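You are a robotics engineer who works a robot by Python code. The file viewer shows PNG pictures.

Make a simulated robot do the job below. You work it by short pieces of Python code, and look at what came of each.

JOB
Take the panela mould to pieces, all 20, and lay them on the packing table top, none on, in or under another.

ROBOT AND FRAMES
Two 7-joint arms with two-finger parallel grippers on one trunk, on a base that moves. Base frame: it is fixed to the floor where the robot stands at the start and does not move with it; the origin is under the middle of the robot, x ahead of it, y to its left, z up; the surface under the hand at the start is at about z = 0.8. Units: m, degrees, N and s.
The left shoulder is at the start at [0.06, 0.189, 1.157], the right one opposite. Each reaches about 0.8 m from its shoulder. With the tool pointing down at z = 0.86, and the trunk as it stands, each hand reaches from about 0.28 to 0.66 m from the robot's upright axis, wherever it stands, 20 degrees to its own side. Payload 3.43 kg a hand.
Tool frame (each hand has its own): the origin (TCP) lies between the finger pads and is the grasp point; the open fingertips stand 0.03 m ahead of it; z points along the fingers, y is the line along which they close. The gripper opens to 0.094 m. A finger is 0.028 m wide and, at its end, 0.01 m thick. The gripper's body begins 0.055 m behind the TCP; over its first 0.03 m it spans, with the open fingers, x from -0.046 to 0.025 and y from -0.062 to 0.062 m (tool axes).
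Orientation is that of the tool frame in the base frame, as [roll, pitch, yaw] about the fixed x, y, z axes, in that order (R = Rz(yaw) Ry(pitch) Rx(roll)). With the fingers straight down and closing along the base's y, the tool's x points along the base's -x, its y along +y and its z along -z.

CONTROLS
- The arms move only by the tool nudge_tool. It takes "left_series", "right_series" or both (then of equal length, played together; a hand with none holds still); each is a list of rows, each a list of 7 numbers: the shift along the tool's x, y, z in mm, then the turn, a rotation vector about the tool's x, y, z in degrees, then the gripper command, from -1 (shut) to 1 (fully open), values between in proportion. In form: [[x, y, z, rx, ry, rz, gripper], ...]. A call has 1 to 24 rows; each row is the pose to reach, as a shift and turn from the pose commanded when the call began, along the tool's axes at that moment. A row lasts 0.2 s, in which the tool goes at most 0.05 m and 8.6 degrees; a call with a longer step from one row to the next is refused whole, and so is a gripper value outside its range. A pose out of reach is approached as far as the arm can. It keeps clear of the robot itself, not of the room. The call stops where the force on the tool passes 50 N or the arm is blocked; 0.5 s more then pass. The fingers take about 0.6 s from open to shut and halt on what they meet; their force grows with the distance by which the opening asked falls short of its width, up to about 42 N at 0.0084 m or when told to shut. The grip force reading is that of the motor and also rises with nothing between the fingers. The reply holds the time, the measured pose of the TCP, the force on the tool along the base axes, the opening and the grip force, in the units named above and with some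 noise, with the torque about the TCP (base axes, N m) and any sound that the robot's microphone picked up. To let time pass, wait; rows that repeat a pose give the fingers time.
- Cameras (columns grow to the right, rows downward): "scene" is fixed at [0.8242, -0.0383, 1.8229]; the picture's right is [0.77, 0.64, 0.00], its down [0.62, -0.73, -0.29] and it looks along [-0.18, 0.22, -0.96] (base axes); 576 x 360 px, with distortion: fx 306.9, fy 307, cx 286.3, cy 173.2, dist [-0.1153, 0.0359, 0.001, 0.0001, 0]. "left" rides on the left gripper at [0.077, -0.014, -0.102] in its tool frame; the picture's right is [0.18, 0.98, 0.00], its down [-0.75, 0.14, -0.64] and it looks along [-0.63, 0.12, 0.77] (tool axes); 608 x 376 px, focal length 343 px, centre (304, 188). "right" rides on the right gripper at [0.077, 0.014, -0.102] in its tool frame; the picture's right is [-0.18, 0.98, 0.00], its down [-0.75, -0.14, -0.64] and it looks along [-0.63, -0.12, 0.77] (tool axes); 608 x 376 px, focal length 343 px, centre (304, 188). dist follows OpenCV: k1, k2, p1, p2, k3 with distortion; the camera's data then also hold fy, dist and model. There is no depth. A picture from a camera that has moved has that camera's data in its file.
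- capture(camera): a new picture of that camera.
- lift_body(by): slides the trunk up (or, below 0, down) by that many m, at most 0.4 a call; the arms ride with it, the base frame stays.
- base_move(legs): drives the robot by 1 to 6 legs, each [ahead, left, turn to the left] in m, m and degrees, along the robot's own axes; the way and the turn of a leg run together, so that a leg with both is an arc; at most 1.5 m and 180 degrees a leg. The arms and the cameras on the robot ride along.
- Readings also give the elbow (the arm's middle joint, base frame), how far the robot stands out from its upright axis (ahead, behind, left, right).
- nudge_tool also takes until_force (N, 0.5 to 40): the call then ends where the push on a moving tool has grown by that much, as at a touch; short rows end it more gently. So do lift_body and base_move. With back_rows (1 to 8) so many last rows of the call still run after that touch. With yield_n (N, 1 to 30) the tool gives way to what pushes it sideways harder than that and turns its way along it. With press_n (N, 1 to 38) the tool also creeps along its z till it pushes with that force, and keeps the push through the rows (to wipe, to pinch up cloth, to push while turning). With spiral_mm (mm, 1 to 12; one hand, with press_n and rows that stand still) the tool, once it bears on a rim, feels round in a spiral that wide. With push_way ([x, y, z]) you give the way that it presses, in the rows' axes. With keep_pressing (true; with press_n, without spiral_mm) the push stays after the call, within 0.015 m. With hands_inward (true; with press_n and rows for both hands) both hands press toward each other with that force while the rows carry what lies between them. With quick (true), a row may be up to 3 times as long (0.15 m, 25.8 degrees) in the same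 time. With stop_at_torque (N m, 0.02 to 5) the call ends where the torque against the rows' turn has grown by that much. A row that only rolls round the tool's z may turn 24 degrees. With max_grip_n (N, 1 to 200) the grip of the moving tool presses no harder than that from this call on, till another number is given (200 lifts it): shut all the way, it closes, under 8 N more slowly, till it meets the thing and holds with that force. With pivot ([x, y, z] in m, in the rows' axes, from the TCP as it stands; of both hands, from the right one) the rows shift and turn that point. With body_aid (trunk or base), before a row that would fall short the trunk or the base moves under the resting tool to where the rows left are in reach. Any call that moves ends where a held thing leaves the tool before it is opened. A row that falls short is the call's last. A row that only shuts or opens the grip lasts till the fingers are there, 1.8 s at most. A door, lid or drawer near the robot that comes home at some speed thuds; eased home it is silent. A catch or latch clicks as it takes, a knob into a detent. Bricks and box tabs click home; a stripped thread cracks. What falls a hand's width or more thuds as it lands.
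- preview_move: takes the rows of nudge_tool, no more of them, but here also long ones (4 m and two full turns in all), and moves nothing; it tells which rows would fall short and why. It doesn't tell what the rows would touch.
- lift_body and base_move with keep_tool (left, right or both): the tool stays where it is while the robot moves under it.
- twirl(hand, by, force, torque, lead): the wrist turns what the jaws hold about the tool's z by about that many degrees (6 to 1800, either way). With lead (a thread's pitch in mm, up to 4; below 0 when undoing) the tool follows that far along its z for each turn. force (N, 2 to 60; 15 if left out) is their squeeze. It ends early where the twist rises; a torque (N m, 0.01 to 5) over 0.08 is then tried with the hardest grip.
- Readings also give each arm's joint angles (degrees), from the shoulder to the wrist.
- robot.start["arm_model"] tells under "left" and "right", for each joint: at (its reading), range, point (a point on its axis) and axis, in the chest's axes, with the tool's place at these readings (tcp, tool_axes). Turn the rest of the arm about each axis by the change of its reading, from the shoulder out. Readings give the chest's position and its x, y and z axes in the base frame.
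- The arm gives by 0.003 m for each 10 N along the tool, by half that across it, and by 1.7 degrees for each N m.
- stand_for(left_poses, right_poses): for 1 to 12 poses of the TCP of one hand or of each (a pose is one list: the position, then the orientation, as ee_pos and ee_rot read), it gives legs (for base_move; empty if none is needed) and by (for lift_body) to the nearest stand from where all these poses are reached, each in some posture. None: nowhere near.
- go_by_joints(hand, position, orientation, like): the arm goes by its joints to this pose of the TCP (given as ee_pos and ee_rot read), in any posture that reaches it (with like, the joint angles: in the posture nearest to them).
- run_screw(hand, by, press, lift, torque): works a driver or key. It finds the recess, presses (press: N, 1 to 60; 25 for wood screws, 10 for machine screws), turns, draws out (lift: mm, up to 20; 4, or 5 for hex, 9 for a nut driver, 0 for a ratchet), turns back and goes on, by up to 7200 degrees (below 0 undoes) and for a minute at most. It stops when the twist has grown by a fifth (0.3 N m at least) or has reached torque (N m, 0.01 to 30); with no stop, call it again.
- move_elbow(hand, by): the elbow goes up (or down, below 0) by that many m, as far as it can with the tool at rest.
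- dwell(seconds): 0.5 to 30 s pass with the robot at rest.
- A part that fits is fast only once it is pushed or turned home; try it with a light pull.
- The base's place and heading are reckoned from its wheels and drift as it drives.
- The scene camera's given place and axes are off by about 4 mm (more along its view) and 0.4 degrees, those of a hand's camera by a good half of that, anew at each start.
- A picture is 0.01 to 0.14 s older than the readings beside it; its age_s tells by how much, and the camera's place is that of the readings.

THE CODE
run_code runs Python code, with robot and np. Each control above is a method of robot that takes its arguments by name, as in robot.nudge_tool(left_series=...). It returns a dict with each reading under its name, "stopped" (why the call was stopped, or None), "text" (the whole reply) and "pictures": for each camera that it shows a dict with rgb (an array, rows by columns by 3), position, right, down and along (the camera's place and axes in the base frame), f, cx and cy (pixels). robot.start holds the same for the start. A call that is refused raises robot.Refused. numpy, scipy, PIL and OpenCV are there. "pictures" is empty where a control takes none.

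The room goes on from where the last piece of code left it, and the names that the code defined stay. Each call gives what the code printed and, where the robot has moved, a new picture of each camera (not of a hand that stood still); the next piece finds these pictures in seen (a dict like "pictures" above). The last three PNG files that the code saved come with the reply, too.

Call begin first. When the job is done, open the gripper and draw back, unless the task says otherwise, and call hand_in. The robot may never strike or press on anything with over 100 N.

Request:
begin()

```text
The code runs in /workdir/runs/start0.
time: 0.0
left_ee_pos: [0.4165, 0.3685, 1.0563]
left_ee_rot: [-180.0, -0.1, 180.0]
left_ft_force: [-0.8, 0.2, -0.3]
left_moment: [0.01, 0.01, -0.05]
left_grip_width: 0.0941
left_grasp_force: 0.0
left_joint angles: [26.6, 20.3, 14.1, 97.7, 0.0, 48.0, -26.6]
left_elbow: [0.2161, 0.2686, 1.4166]
right_ee_pos: [0.3453, -0.0504, 1.1242]
right_ee_rot: [180.0, -0.2, -180.0]
right_ft_force: [-0.4, -0.5, -0.4]
right_moment: [0.03, -0.01, 0.01]
right_grip_width: 0.0939
right_grasp_force: 0.0
right_joint angles: [-25.7, 3.3, 9.4, 113.5, 0.0, 53.8, 25.7]
right_elbow: [0.1283, -0.1551, 1.462]
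trunk travel left (down, up): [-0.729, 0.261]
robot x, y, heading: [-0.0038, 0.0024, 0.1]
stands out: [0.469, 0.23, 0.43, 0.275]
chest position: [0.0021, 0.0016, 1.1556]
chest axes: [[1.0, 0.0, -0.0012], [0.0, 1.0, -0.0008], [0.0012, 0.0008, 1.0]]
at 0 s; pictures: scene, right, left
```

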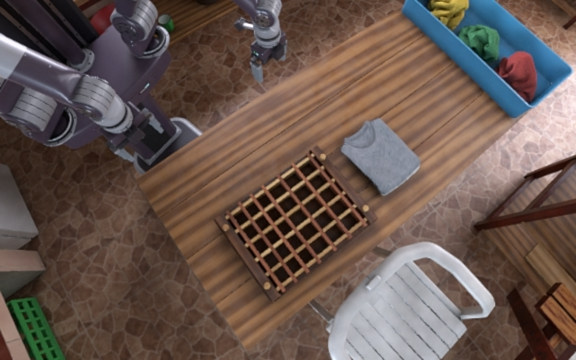

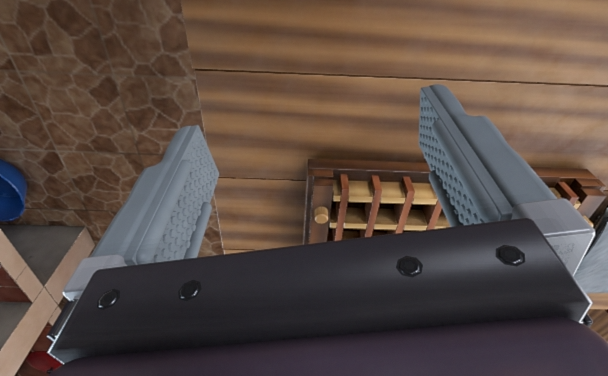

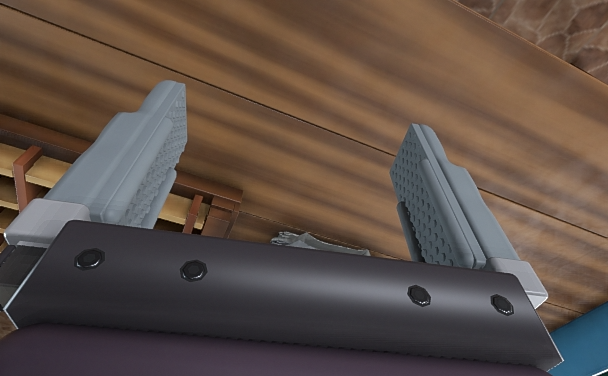

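```python
from PIL import Image
import cv2
print(robot.start.keys())
for k,v in robot.start['pictures'].items():
    print(k,{a:b for a,b in v.items() if a!='rgb'})
print(robot.start['arm_model'])
im=robot.start['pictures']['scene']['rgb']
Image.fromarray(im[120:330,190:430]).resize((1200,1050),Image.LANCZOS).save('a.png')
Image.fromarray(im).resize((1440,900),Image.LANCZOS).save('b.png')
```

```text
dict_keys(['stopped', 'text', 'time', 'left_ee_pos', 'left_ee_rot', 'left_ft_force', 'left_moment', 'left_grip_width', 'left_grasp_force', 'left_joint angles', 'left_elbow', 'right_ee_pos', 'right_ee_rot', 'right_ft_force', 'right_moment', 'right_grip_width', 'right_grasp_force', 'right_joint angles', 'right_elbow', 'trunk travel left (down, up)', 'robot x, y, heading', 'stands out', 'chest position', 'chest axes', 'pictures', 'arm_model'])
scene {'position': array([ 0.8242, -0.0383,  1.8229]), 'right': array([0.7662, 0.6426, 0.    ]), 'down': array([ 0.6155, -0.7338, -0.2876]), 'along': array([-0.1848,  0.2204, -0.9577]), 'f': 306.9, 'cx': 286.3, 'cy': 173.2, 'fy': 307.0, 'dist': array([-1.153e-01,  3.590e-02,  1.000e-03,  1.000e-04,  0.000e+00]), 'model': 'radial', 'age_s': 0.071}
right {'position': array([ 0.2696, -0.0359,  1.2264]), 'right': array([ 0.1828,  0.9831, -0.0025]), 'down': array([ 0.7547, -0.1387,  0.6413]), 'along': array([ 0.6302, -0.1192, -0.7673]), 'f': 343.1, 'cx': 304.0, 'cy': 188.0, 'age_s': 0.037}
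left {'position': array([0.3402, 0.3527, 1.159 ]), 'right': array([-0.1825,  0.9832, -0.0021]), 'down': array([0.7545, 0.1415, 0.6409]), 'along': array([ 0.6304,  0.1153, -0.7676]), 'f': 343.1, 'cx': 304.0, 'cy': 188.0, 'age_s': 0.033}
{'left': {'at': [26.6, 20.25, 14.05, 97.67, 0.0, 48.03, -26.6], 'range': [[-129.0, 129.0], [-18.0, 155.0], [-26.0, 95.0], [2.0, 147.0], [-164.0, 164.0], [-115.0, 55.0], [-172.0, 172.0]], 'point': [[0.0588, 0.188, -0.0994], [0.0586, 0.1879, 0.0006], [0.1076, 0.2124, 0.1496], [0.2131, 0.2652, 0.2614], [0.2914, 0.3044, 0.2294], [0.4138, 0.3657, 0.1066], [0.4139, 0.3658, 0.0366]], 'axis': [[-0.0012, -0.0008, 1.0], [-0.4478, 0.8941, 0.0002], [-0.4478, 0.8941, 0.0002], [-0.4478, 0.8941, 0.0002], [-0.6655, -0.3334, 0.6678], [-0.4478, 0.8942, 0.0002], [-0.0011, -0.0008, 1.0]], 'slides': [False, False, False, False, False, False, False], 'tcp': [0.414, 0.3659, -0.0984], 'tool_axes': [[-1.0, 0.0, -0.0011], [0.0, 1.0, 0.0008], [0.0011, 0.0008, -1.0]]}, 'right': {'at': [-25.74, 3.32, 9.43, 113.46, 0.02, 53.79, 25.72], 'range': [[-129.0, 129.0], [-18.0, 155.0], [-26.0, 95.0], [2.0, 147.0], [-164.0, 164.0], [-115.0, 55.0], [-172.0, 172.0]], 'point': [[0.0588, -0.1897, -0.0997], [0.0586, -0.1898, 0.0003], [0.0667, -0.1859, 0.1588], [0.1286, -0.1561, 0.3061], [0.21, -0.1169, 0.2831], [0.3438, -0.0523, 0.1747], [0.3439, -0.0522, 0.1047]], 'axis': [[0.0012, 0.0008, -1.0], [-0.4343, 0.9008, 0.0002], [-0.4343, 0.9008, 0.0002], [-0.4343, 0.9008, 0.0002], [0.7275, 0.3509, -0.5896], [-0.4342, 0.9008, 0.0005], [0.0012, 0.0011, -1.0]], 'slides': [False, False, False, False, False, False, False], 'tcp': [0.344, -0.0521, -0.0303], 'tool_axes': [[-1.0, -0.0002, -0.0012], [-0.0002, 1.0, 0.0011], [0.0012, 0.0011, -1.0]]}}
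at 0 s; pictures: a.png, b.png
```

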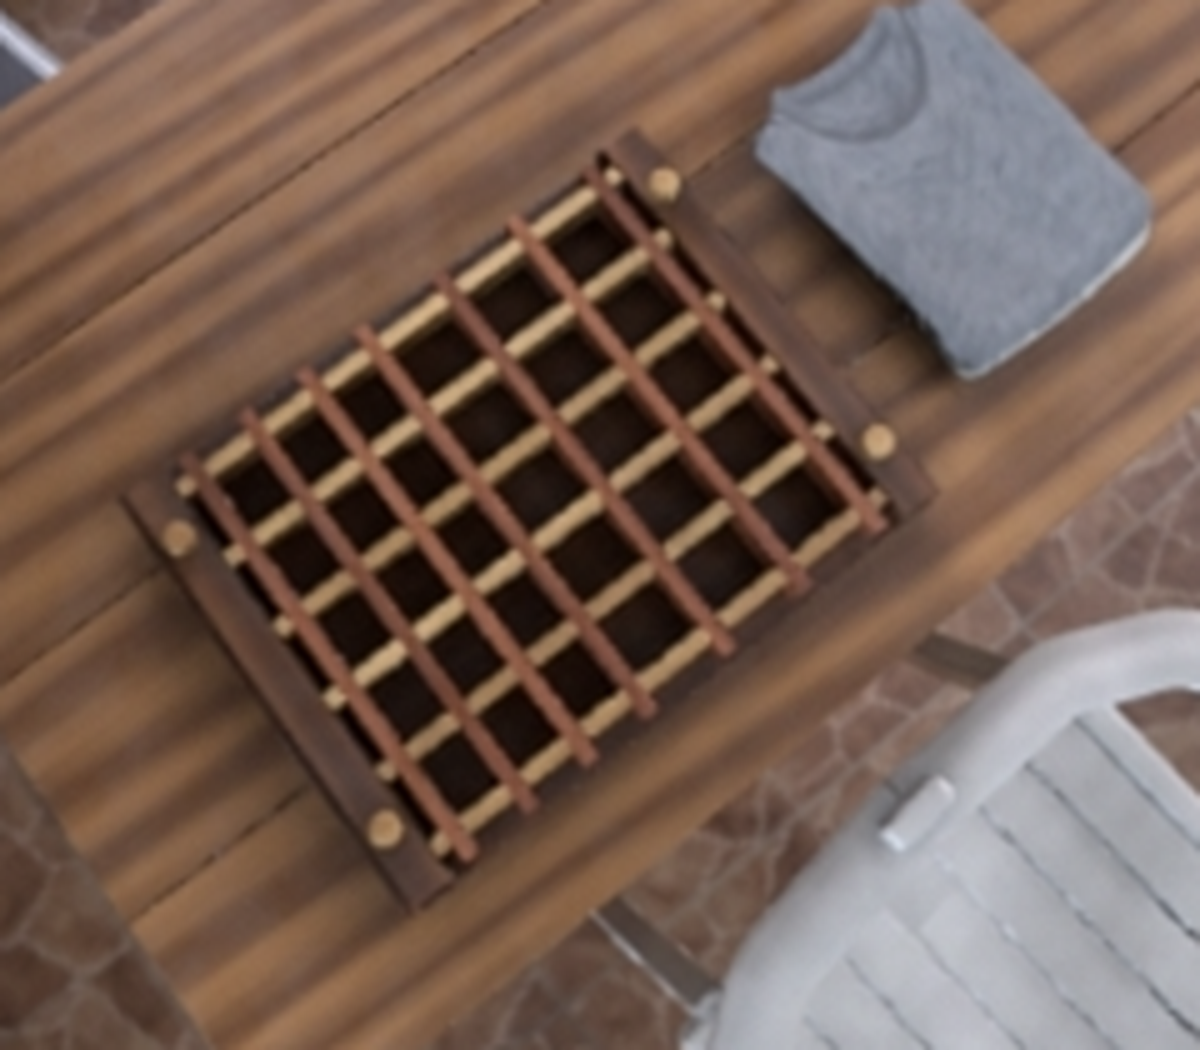

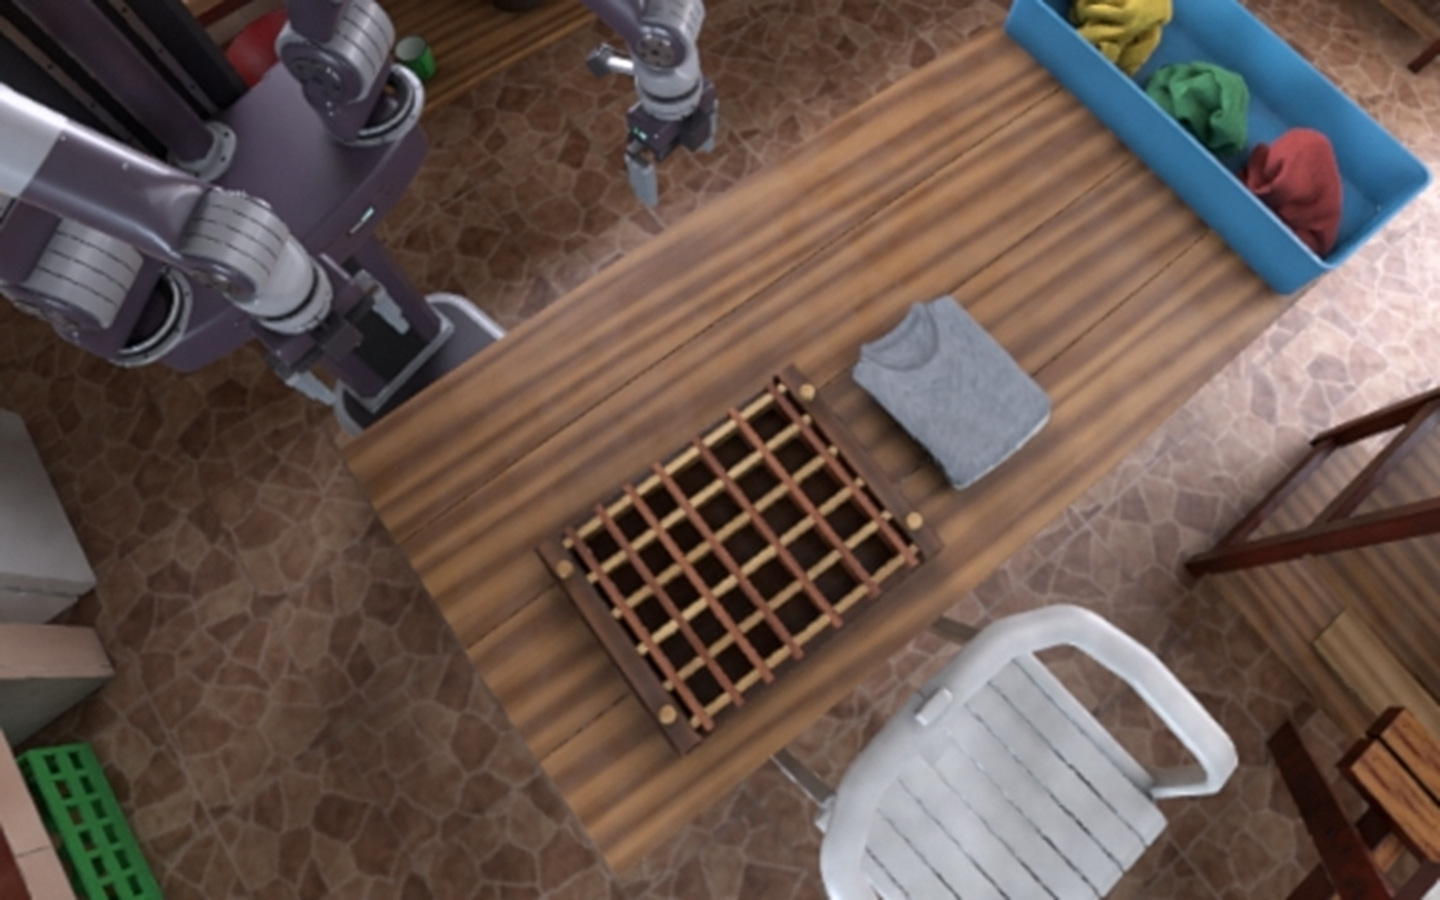

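```python
from scipy.spatial.transform import Rotation as Rot
np.set_printoptions(precision=4,suppress=True,linewidth=160)
def Kof(p): return np.array([[p['f'],0,p['cx']],[0,p.get('fy',p['f']),p['cy']],[0,0,1.]])
def ray(p,u,v):
    if 'dist' in p and p['dist'] is not None:
        xy=cv2.undistortPoints(np.array([[[u,v]]],float),Kof(p),np.array(p['dist']))[0,0]
    else: xy=[(u-p['cx'])/p['f'],(v-p['cy'])/p['f']]
    d=np.array(p['right'])*xy[0]+np.array(p['down'])*xy[1]+np.array(p['along'])
    return np.array(p['position']),d/np.linalg.norm(d)
def hit(p,u,v,z):
    o,d=ray(p,u,v); return o+d*(z-o[2])/d[2]
def proj(p,P):
    P=np.atleast_2d(np.array(P,float))-p['position']
    c=np.stack([P@p['right'],P@p['down'],P@p['along']],1)
    d=np.array(p['dist']) if 'dist' in p else np.zeros(5)
    uv,_=cv2.projectPoints(c,np.zeros(3),np.zeros(3),Kof(p),d)
    return uv[:,0]
def ortho(p,z,xr,yr,res=0.001,grid=0.05,name=None):
    # up = +x ahead, left=+y
    xs=np.arange(xr[1],xr[0],-res); ys=np.arange(yr[1],yr[0],-res)
    X,Y=np.meshgrid(xs,ys,indexing='ij')
    P=np.stack([X.ravel(),Y.ravel(),np.full(X.size,z)],1)-p['position']
    c=np.stack([P@p['right'],P@p['down'],P@p['along']],1)
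    x=c[:,0]/c[:,2];y=c[:,1]/c[:,2]
    if 'dist' in p:
        k1,k2,p1,p2,k3=p['dist']; r2=x*x+y*y; q=1+k1*r2+k2*r2*r2+k3*r2**3
        x,y=x*q+2*p1*x*y+p2*(r2+2*x*x), y*q+p1*(r2+2*y*y)+2*p2*x*y
    u=p['f']*x+p['cx']; v=p.get('fy',p['f'])*y+p['cy']
    u[c[:,2]<0.01]=-10
    o=cv2.remap(p['rgb'],u.reshape(X.shape).astype(np.float32),v.reshape(X.shape).astype(np.float32),cv2.INTER_CUBIC)
    o=np.ascontiguousarray(o)
    if grid:
        ov=o.copy()
        for gx in np.arange(np.ceil(xr[0]/grid)*grid,xr[1],grid):
            r=int(round((xr[1]-gx)/res)); cv2.line(ov,(0,r),(o.shape[1],r),(0,255,255),1)
        for gy in np.arange(np.ceil(yr[0]/grid)*grid,yr[1],grid):
            cc=int(round((yr[1]-gy)/res)); cv2.line(ov,(cc,0),(cc,o.shape[0]),(0,255,255),1)
        o=cv2.addWeighted(ov,0.3,o,0.7,0)
        for gx in np.arange(np.ceil(xr[0]/grid)*grid,xr[1],grid):
            r=int(round((xr[1]-gx)/res)); cv2.putText(o,'%.2f'%gx,(2,r-2),0,0.4,(255,255,0),1)
        for gy in np.arange(np.ceil(yr[0]/grid)*grid,yr[1],grid):
            cc=int(round((yr[1]-gy)/res)); cv2.putText(o,'%.2f'%gy,(cc+2,12),0,0.4,(255,255,0),1)
    if name: Image.fromarray(o).save(name)
    return o
S0=robot.start['pictures']['scene']
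ortho(S0,0.8,(0.15,1.05),(-0.4,1.3),res=0.001,grid=0.1,name='a.png');
```

```text
at 0 s; pictures: a.png
```

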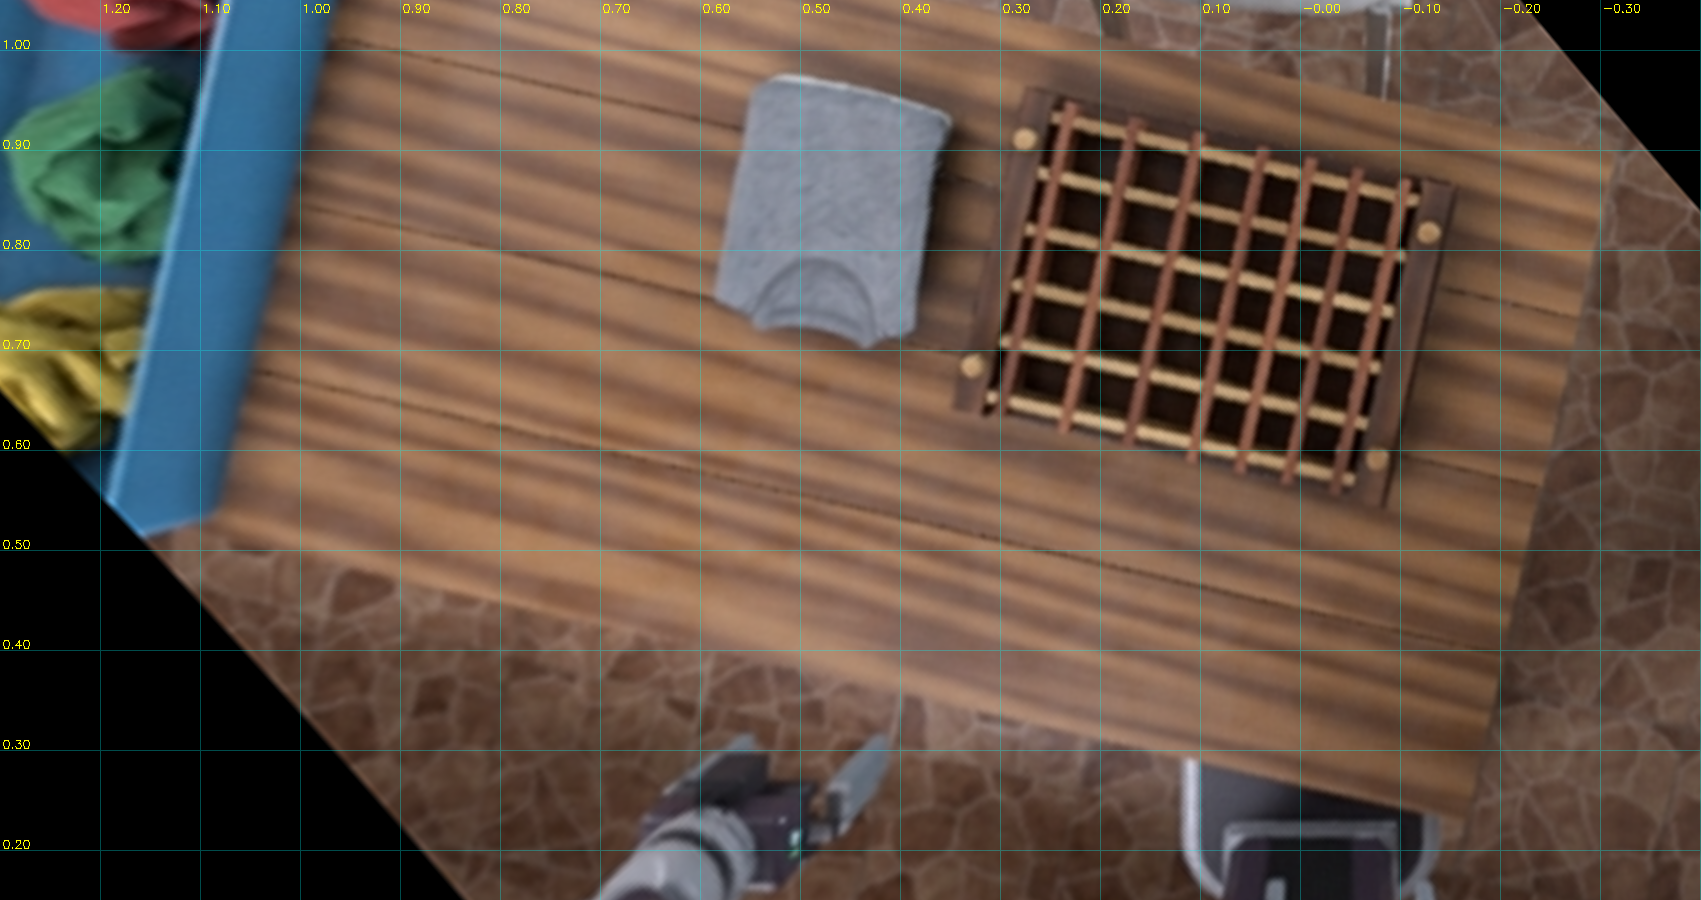

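```python
ST=dict(robot.start)
def upd(r):
    global ST
    for k,v in r.items():
        if k not in('pictures',): ST[k]=v
    return r
def pose(h): return np.array(ST[h+'_ee_pos'],float),Rot.from_euler('xyz',ST[h+'_ee_rot'],degrees=True)
def Rdown(yaw=0,pitch=0,roll=0):
    # yaw about z; pitch>0 leans the fingers toward tool -x (ahead); roll about the heading
    return Rot.from_euler('z',yaw,degrees=True)*Rot.from_euler('y',-pitch,degrees=True)*Rot.from_euler('x',roll,degrees=True)*Rot.from_euler('xyz',[180,0,180],degrees=True)
print(Rdown(0,20).as_matrix())
for uv in [(186,118),(201,134),(135,165),(143,170)]:
    print(uv,[hit(S0,*uv,z) for z in (0.1,0.2,0.3)])
r=robot.capture(camera='scene'); print(r.keys()); print(r['text'])
def eul(R): return list(R.as_euler('xyz',degrees=True))
for P in [(0.8,-0.12,0.88),(0.59,-0.07,0.88)]:
    print(robot.stand_for(right_poses=[list(P)+eul(Rdown(-12))]))
```

```text
[[-0.9397  0.      0.342 ]
 [ 0.      1.      0.    ]
 [-0.342   0.     -0.9397]]
(186, 118) [array([-0.2265,  0.2304,  0.1   ]), array([-0.1655,  0.2148,  0.2   ]), array([-0.1045,  0.1992,  0.3   ])]
(201, 134) [array([-0.0735,  0.2136,  0.1   ]), array([-0.0214,  0.199 ,  0.2   ]), array([0.0307, 0.1844, 0.3   ])]
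(135, 165) [array([-0.2467, -0.1925,  0.1   ]), array([-0.1845, -0.1836,  0.2   ]), array([-0.1224, -0.1746,  0.3   ])]
(143, 170) [array([-0.1836, -0.1813,  0.1   ]), array([-0.1251, -0.173 ,  0.2   ]), array([-0.0666, -0.1647,  0.3   ])]
dict_keys(['stopped', 'text', 'taken', 'pictures'])
taken
{'stopped': None, 'text': 'legs: [[0.3, 0.15, 0.0]]\nby: 0.0', 'legs': [[0.3, 0.15, 0.0]], 'by': 0.0, 'pictures': {}}
{'stopped': None, 'text': 'legs: [[0.075, 0.15, 0.0]]\nby: 0.0', 'legs': [[0.075, 0.15, 0.0]], 'by': 0.0, 'pictures': {}}
at 0 s; pictures: scene
```

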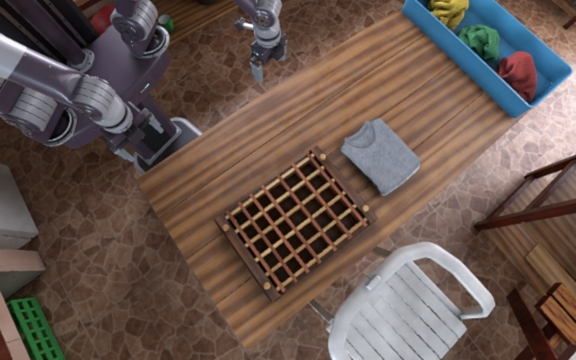

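```python
GR={'left':1.0,'right':1.0}
def g_of(w): return float(np.clip(w/0.094*2-1,-1,1))
def rows_for(h,wps,step=0.035,astep=7.0,ease=True):
    p0,R0=pose(h); rows=[]; pa,Ra=p0,R0
    for (pb,Rb,g) in wps:
        pb=np.array(pa if pb is None else pb,float); Rb=Ra if Rb is None else Rb
        g=GR[h] if g is None else g
        dr=(Ra.inv()*Rb).as_rotvec()
        n=int(max(1,np.ceil(np.linalg.norm(pb-pa)/step),np.ceil(np.degrees(np.linalg.norm(dr))/astep)))
        for i in range(1,n+1):
            s=i/n; p=pa+(pb-pa)*s; R=Ra*Rot.from_rotvec(dr*s)
            rows.append((p,R,g))
        pa,Ra=pb,Rb
    return rows
def rel(h,rows):
    p0,R0=pose(h)
    return [[float(x) for x in list(R0.inv().apply(p-p0)*1000)+list(np.degrees((R0.inv()*R).as_rotvec()))+[g]] for p,R,g in rows]
def brief(h,r=None):
    s='%s p=%s rot=%s F=%s M=%s w=%.4f gf=%.1f'%(h,np.array(ST[h+'_ee_pos']),np.round(ST[h+'_ee_rot'],1),ST[h+'_ft_force'],ST[h+'_moment'],ST[h+'_grip_width'],ST[h+'_grasp_force'])
    if r is not None:
        if r.get('stopped'): s+=' STOP:'+str(r['stopped'])
        known=('time','left_','right_','trunk','robot x','stands','chest')
        ex=[l for l in r['text'].split('\n') if not l.startswith(known)]
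        if ex: s+=' | '+' ; '.join(ex)
    print(s)
LAST={}
def path(h,wps,step=0.035,astep=7.0,hold=0,quiet=False,**kw):
    rows=rows_for(h,wps,step,astep); rows+= [rows[-1]]*hold
    r=None
    while rows:
        ch,rows=rows[:24],rows[24:]
        r=upd(robot.nudge_tool(**{h+'_series':rel(h,ch)},**kw))
        GR[h]=ch[-1][2]; LAST.update(r['pictures'])
        if r['stopped']: break
    if not quiet or r['stopped']: brief(h,r)
    return r
def move(h,p=None,R=None,g=None,**kw): return path(h,[(p,R,g)],**kw)
def prev(h,wps):
    rows=[]
    pa,Ra=pose(h)
    for p,R,g in wps:
        pa=pa if p is None else np.array(p,float); Ra=Ra if R is None else R
        rows.append((pa,Ra,GR[h] if g is None else g))
    r=robot.preview_move(**{h+'_series':rel(h,rows)}); print(r['text']); return r
def cap(c):
    p=robot.capture(camera=c)['pictures'][c]; LAST[c]=p; return p
def show(p,name='a.png',box=None,s=2):
    im=p['rgb']
    if box: im=im[box[1]:box[3],box[0]:box[2]]
    Image.fromarray(im).resize((int(im.shape[1]*s),int(im.shape[0]*s)),Image.BICUBIC).save(name)
prev('right',[((0.33,-0.35,1.1),Rdown(0),None),((0.25,-0.45,0.95),Rdown(45,0),None),((0.2,-0.45,0.8),Rdown(60,20),None)])
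```

```text
every row is in reach
at 0 s; pictures: scene
```

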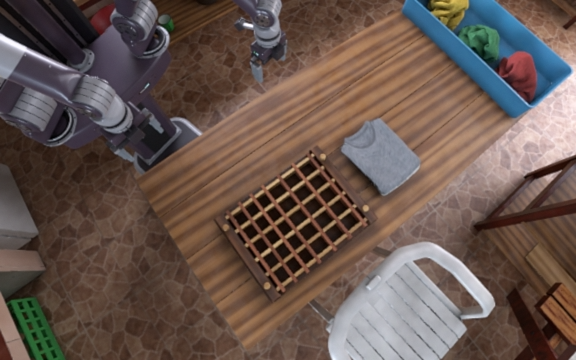

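```python
print(proj(S0,[(0.2,-0.45,0.8),(0.25,-0.45,0.95)]))
path('right',[((0.33,-0.35,1.1),Rdown(0),None),((0.27,-0.43,0.95),Rdown(45,0),None),((0.25,-0.43,0.8),Rdown(70,25),None)]);
```

```text
[[ 71.8823 234.6291]
 [ 48.9527 240.7443]]
right p=[ 0.2521 -0.4321  0.8003] rot=[-179.6   25.1 -109.9] F=[0.4, -0.6, 0.1] M=[0.02, -0.01, -0.02] w=0.0939 gf=0.1 | right joints allow a turn about the tool's z of: [340.0, -10.0]
at 5 s; pictures: scene, right
```

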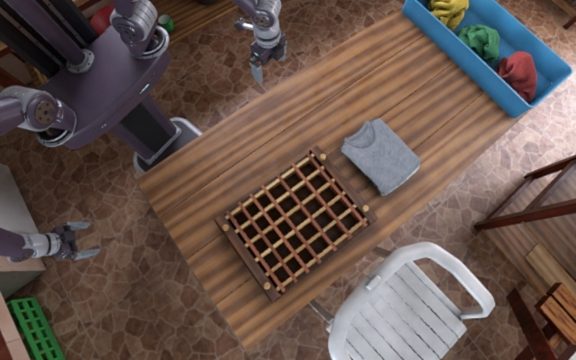

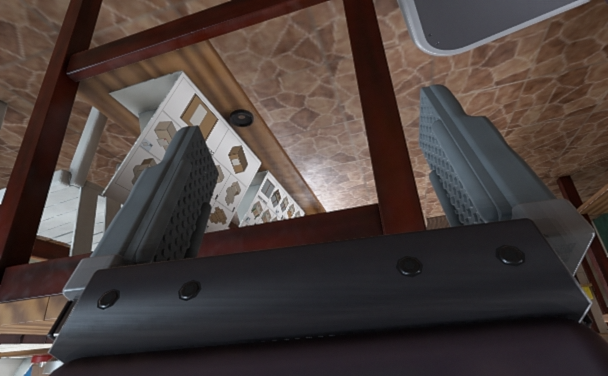

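```python
p=cap('right')
Image.fromarray(p['rgb'][::-1,::-1]).resize((1520,940),Image.BICUBIC).save('a.png')
for uv in [(440,52),(420,35),(590,0)]:
    print(uv,[hit(p,*uv,z) for z in (0.1,0.2,0.3)])
print('leg',[hit(p,400,210,z) for z in (0.7,0.72,0.75)], [hit(p,358,0,z) for z in (0,0.1,0.2,0.3)])
print(ST['stands out'])
```

```text
(440, 52) [array([0.1708, 0.3342, 0.1   ]), array([0.1746, 0.2202, 0.2   ]), array([0.1785, 0.1062, 0.3   ])]
(420, 35) [array([0.2078, 0.2384, 0.1   ]), array([0.2068, 0.137 , 0.2   ]), array([0.2058, 0.0356, 0.3   ])]
(590, 0) [array([-0.1964,  0.3732,  0.1   ]), array([-0.1442,  0.2541,  0.2   ]), array([-0.0921,  0.1349,  0.3   ])]
leg [array([ 0.2902, -0.0905,  0.7   ]), array([ 0.279 , -0.1456,  0.72  ]), array([ 0.2622, -0.2281,  0.75  ])] [array([0.3302, 0.1219, 0.    ]), array([0.3151, 0.0458, 0.1   ]), array([ 0.3   , -0.0303,  0.2   ]), array([ 0.2849, -0.1064,  0.3   ])]
[0.47, 0.23, 0.428, 0.564]
at 5 s; pictures: a.png
```

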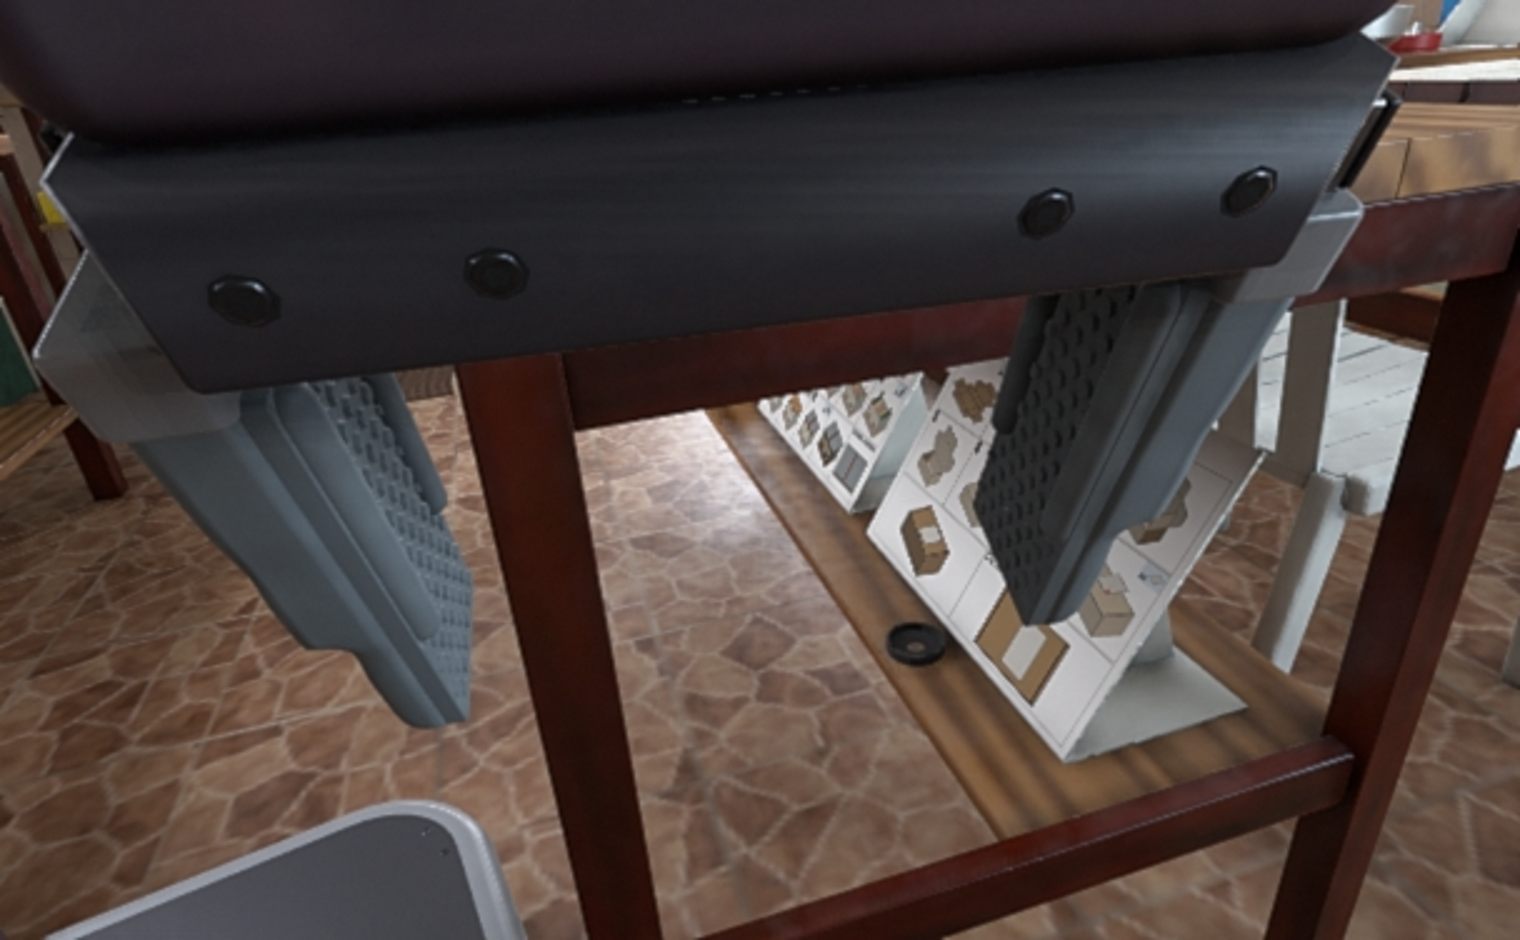

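```python
for uv in [(208,40),(325,212),(245,110)]:
    print('shelf edge',uv,[hit(p,*uv,z) for z in (0.15,0.2,0.25)])
path('right',[((0.27,-0.43,0.97),Rdown(45,0),None),((0.36,-0.27,1.1),Rdown(0),None)]);
for uv in [(139,183),(246,349),(403,12),(518,118),(200,136),(300,77)]:
    print(uv,hit(S0,*uv,0.8))
for uv in [(170,43),(235,10),(200,27)]:
    print('behind',uv,[hit(S0,*uv,z) for z in (0.0,0.2,0.4)])
```

```text
shelf edge (208, 40) [array([ 0.6659, -0.0943,  0.15  ]), array([ 0.6332, -0.1252,  0.2   ]), array([ 0.6004, -0.1561,  0.25  ])]
shelf edge (325, 212) [array([0.9645, 1.1576, 0.15  ]), array([0.9107, 1.0387, 0.2   ]), array([0.857 , 0.9197, 0.25  ])]
shelf edge (245, 110) [array([0.7617, 0.1716, 0.15  ]), array([0.7222, 0.122 , 0.2   ]), array([0.6827, 0.0724, 0.25  ])]
right p=[ 0.3616 -0.2695  1.0982] rot=[ 179.9   -0.1 -179.9] F=[-0.6, 0.1, 0.4] M=[-0.03, 0.01, -0.03] w=0.0939 gf=0.1 | right joints allow a turn about the tool's z of: [180.0, -150.0]
(139, 183) [ 0.2505 -0.1654  0.8   ]
(246, 349) [ 0.8934 -0.3131  0.8   ]
(403, 12) [0.5445 1.0897 0.8   ]
(518, 118) [1.1797 0.9582 0.8   ]
(200, 136) [0.294  0.1033 0.8   ]
(300, 77) [0.4163 0.531  0.8   ]
behind (170, 43) [array([-0.8376,  0.5999,  0.    ]), array([-0.6553,  0.5299,  0.2   ]), array([-0.473 ,  0.4599,  0.4   ])]
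behind (235, 10) [array([-0.675 ,  1.1337, -0.    ]), array([-0.5105,  1.0052,  0.2   ]), array([-0.346 ,  0.8766,  0.4   ])]
behind (200, 27) [array([-0.7672,  0.8456,  0.    ]), array([-0.5926,  0.7486,  0.2   ]), array([-0.418 ,  0.6517,  0.4   ])]
at 9 s; pictures: scene, right
```

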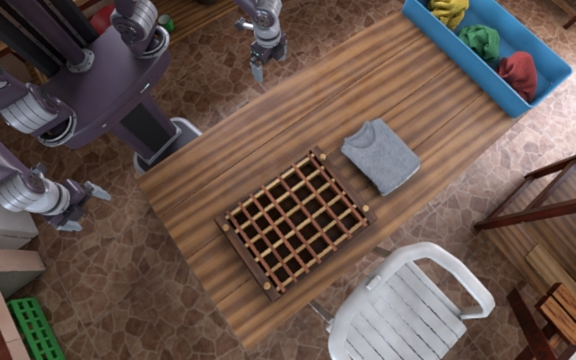

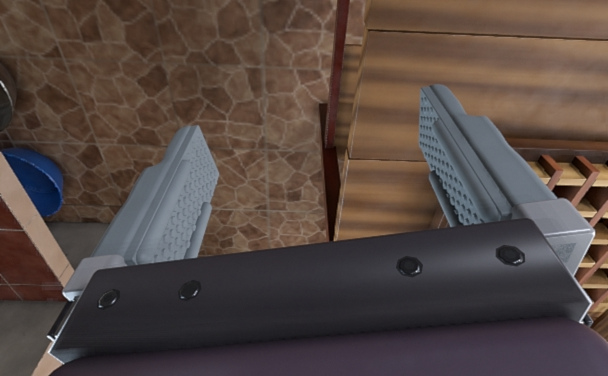

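```python
TH=-12.8; C0=np.array([0.237,-0.163,0]); RT=Rot.from_euler('z',TH,degrees=True)
def W(u,v,z): return RT.apply([u,v,z])+C0
def Tb(P): return RT.inv().apply(np.array(P,float)-C0)
def RD(yaw=0,pitch=0,roll=0): return Rdown(TH+yaw,pitch,roll)
def basepos():
    x,y,hd=ST['robot x, y, heading']; return Tb([x,y,0])[:2],hd-TH
def base_to(u,v,hd=0,**kw):
    x,y,h0=ST['robot x, y, heading']
    d=Rot.from_euler('z',-h0,degrees=True).apply(W(u,v,0)-[x,y,0])
    legs=[]
    if np.linalg.norm(d)>0.003: legs.append([float(d[0]),float(d[1]),0.0])
    if abs(TH+hd-h0)>0.7: legs.append([0,0,float(TH+hd-h0)])
    if not legs: return
    r=upd(robot.base_move(legs=legs,**kw)); LAST.update(r['pictures'])
    print('base',basepos(),'stop',r['stopped']); return r
def orthoT(p,z,ur,vr,res=0.001,grid=0.05,name=None):
    q=dict(p); q['position']=Tb(p['position'])
    for k in('right','down','along'): q[k]=RT.inv().apply(np.array(p[k]))
    return ortho(q,z,ur,vr,res,grid,name)
print(basepos())
r=upd(robot.base_move(legs=[[-0.02,0.0,0],[0,0,TH]])); print(r['text'])
r=base_to(-0.27,0.38)
orthoT(cap('scene'),0.8,(-0.1,0.75),(-0.1,1.4),grid=0.1,name='a.png');
```

```text
(array([-0.2715,  0.1079]), 12.9)
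time: 11.0
left_ee_pos: [0.4703, 0.2606, 1.0558]
left_ee_rot: [-179.9, -0.1, 166.6]
left_ft_force: [0.3, 0.1, 0.4]
left_moment: [0.03, -0.01, 0.03]
left_grip_width: 0.0941
left_grasp_force: 0.1
left_joint angles: [26.6, 20.3, 14.0, 97.6, 0.0, 48.1, -26.7]
left_elbow: [0.2504, 0.2137, 1.4163]
right_ee_pos: [0.2697, -0.3456, 1.0996]
right_ee_rot: [179.8, -0.2, 166.7]
right_ft_force: [0.3, 0.2, -0.3]
right_moment: [0.0, 0.03, -0.02]
right_grip_width: 0.0939
right_grasp_force: 0.0
right_joint angles: [15.2, 1.9, 15.2, 114.1, 0.1, 48.9, -15.3]
right_elbow: [0.0707, -0.2387, 1.4548]
trunk travel left (down, up): [-0.729, 0.261]
robot x, y, heading: [-0.021, -0.0008, -13.1]
stands out: [0.469, 0.248, 0.429, 0.332]
chest position: [-0.0191, 0.0001, 1.1561]
chest axes: [[0.9727, -0.232, -0.0009], [0.232, 0.9727, -0.0004], [0.001, 0.0001, 1.0]]
base (array([-0.2645,  0.3755]), -0.7999999999999989) stop None
at 13 s; pictures: scene, right, left, a.png
```

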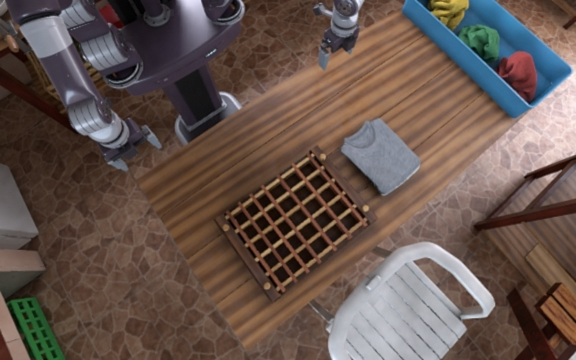

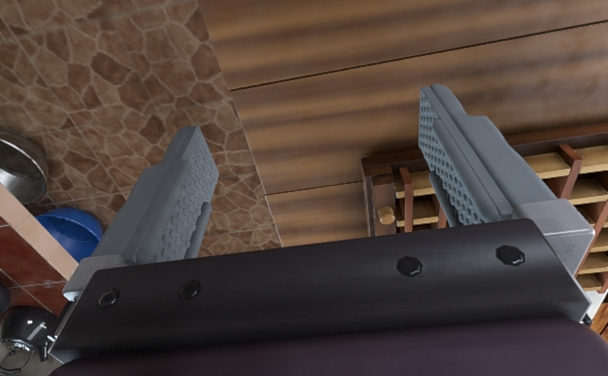

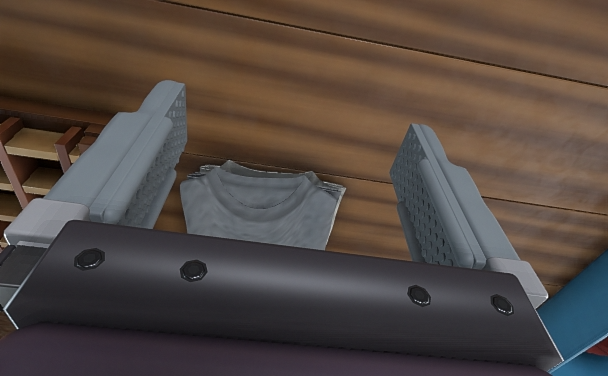

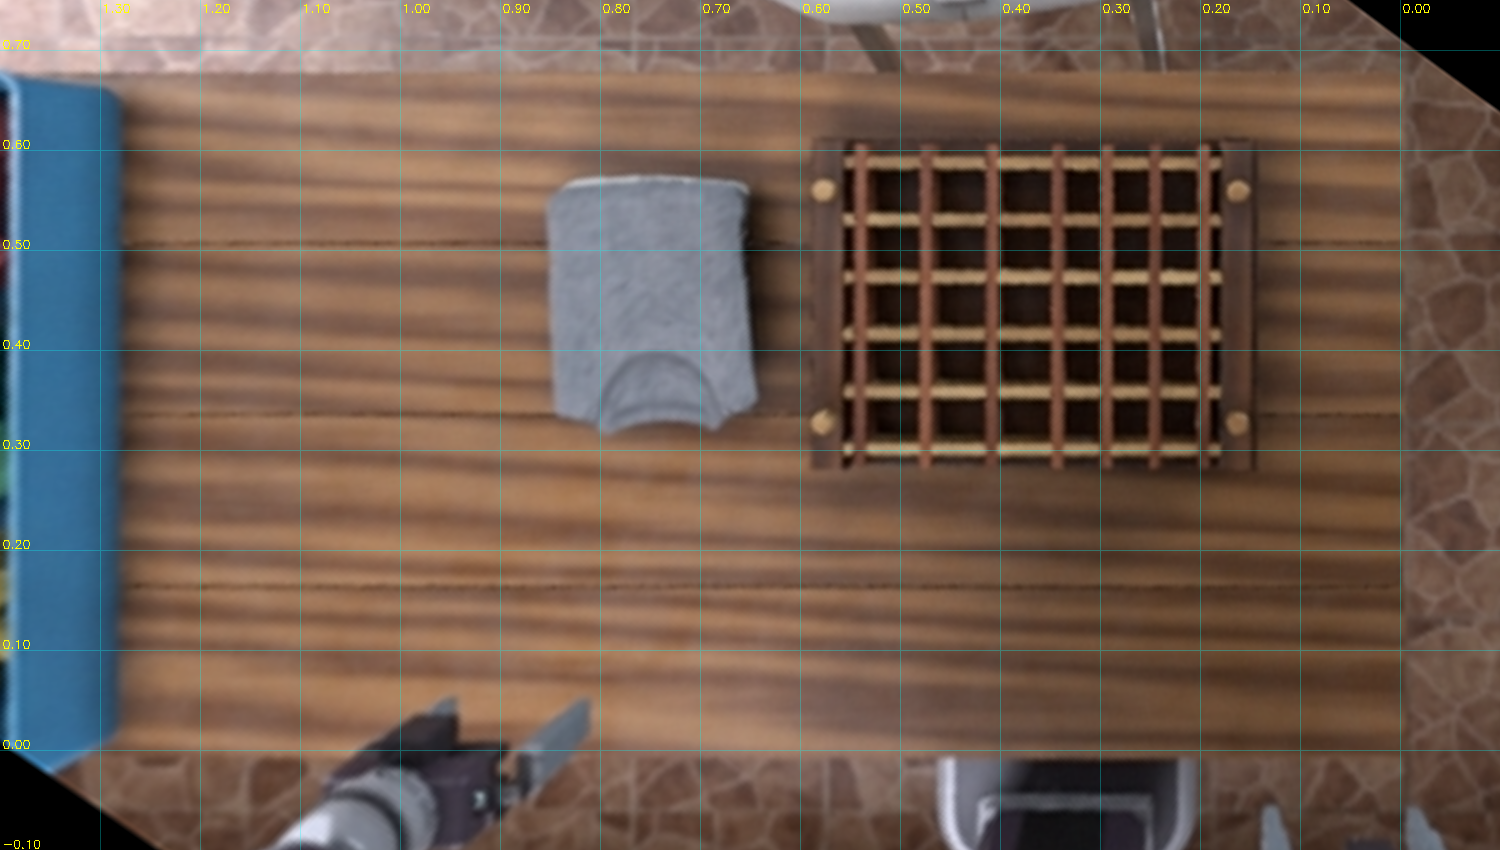

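```python
s=LAST['scene']
for uv in [(191,135),(225,112),(185,126),(218,106)]:
    print(uv,[Tb(hit(s,*uv,z)) for z in (0.2,0.25,0.3)])
base_to(-0.14,0.38,until_force=15)
move('right',W(0.27,0.21,1.0),RD(0,0));
```

```text
(191, 135) [array([-0.3632,  0.2455,  0.2   ]), array([-0.3352,  0.2457,  0.25  ]), array([-0.3072,  0.2459,  0.3   ])]
(225, 112) [array([-0.3651,  0.4862,  0.2   ]), array([-0.3371,  0.4789,  0.25  ]), array([-0.3091,  0.4717,  0.3   ])]
(185, 126) [array([-0.4348,  0.2473,  0.2   ]), array([-0.4046,  0.2474,  0.25  ]), array([-0.3744,  0.2475,  0.3   ])]
(218, 106) [array([-0.4248,  0.475 ,  0.2   ]), array([-0.395 ,  0.4681,  0.25  ]), array([-0.3651,  0.4612,  0.3   ])]
base (array([-0.14  ,  0.3824]), 0.40000000000000036) stop None
right p=[ 0.5446 -0.0177  1.001 ] rot=[-180.    -0.2  167.4] F=[0.5, 0.2, 0.1] M=[0.02, -0.02, 0.01] w=0.0939 gf=0.0 | right joints allow a turn about the tool's z of: [170.0, -170.0]
at 19 s; pictures: scene, right, left
```

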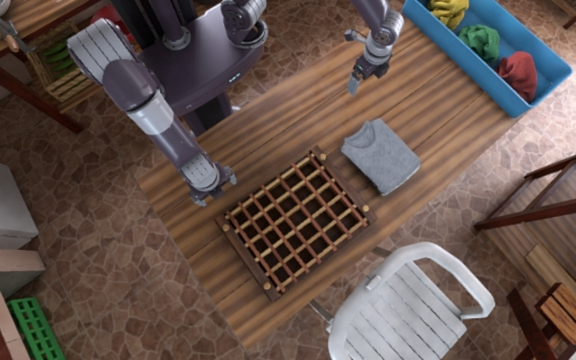

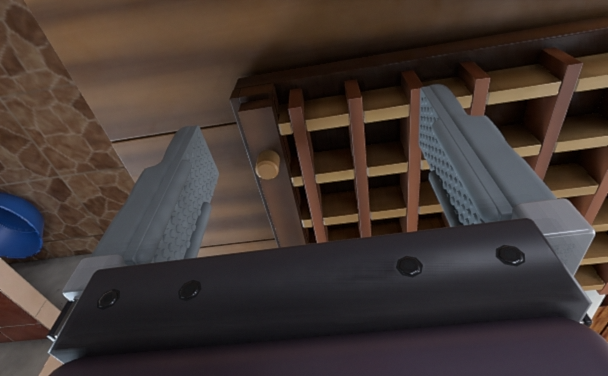

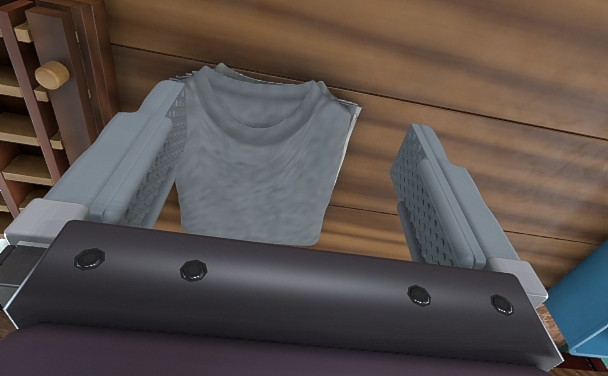

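```python
V={}
V['r1']=LAST['right']; V['l1']=LAST['left']
show(V['r1'],'a.png',(200,20,608,250),3.5)
prev('right',[(W(0.235,0.19,0.875),RD(0,22),None)])
move('right',W(0.235,0.19,0.875),RD(0,22));
V['r2']=cap('right')
Image.fromarray(V['r2']['rgb'][::-1,::-1]).resize((1520,940),Image.BICUBIC).save('b.png')
```

```text
Traceback (most recent call last):
  File "code10", line 3, in <module>
    V['r1']=LAST['right']; V['l1']=LAST['left']
                                   ~~~~^^^^^^^^
KeyError: 'left'
at 19 s; pictures: none, as the robot has not moved
```

```python
V['r1']=cap('right'); V['l1']=cap('left')
show(V['r1'],'a.png',(200,20,608,250),3.5)
prev('right',[(W(0.235,0.19,0.875),RD(0,22),None)])
move('right',W(0.235,0.19,0.875),RD(0,22));
V['r2']=cap('right')
def showr(p,name='b.png',s=2.5): Image.fromarray(p['rgb'][::-1,::-1]).resize((int(608*s),int(376*s)),Image.BICUBIC).save(name)
showr(V['r2'])
```

```text
every row is in reach
right p=[ 0.5089 -0.0302  0.8737] rot=[-180.    22.2  167.1] F=[0.1, 0.5, -0.5] M=[0.03, 0.04, -0.01] w=0.0939 gf=0.0 | right joints allow a turn about the tool's z of: [180.0, -180.0]
at 20 s; pictures: scene, right, a.png, b.png
```

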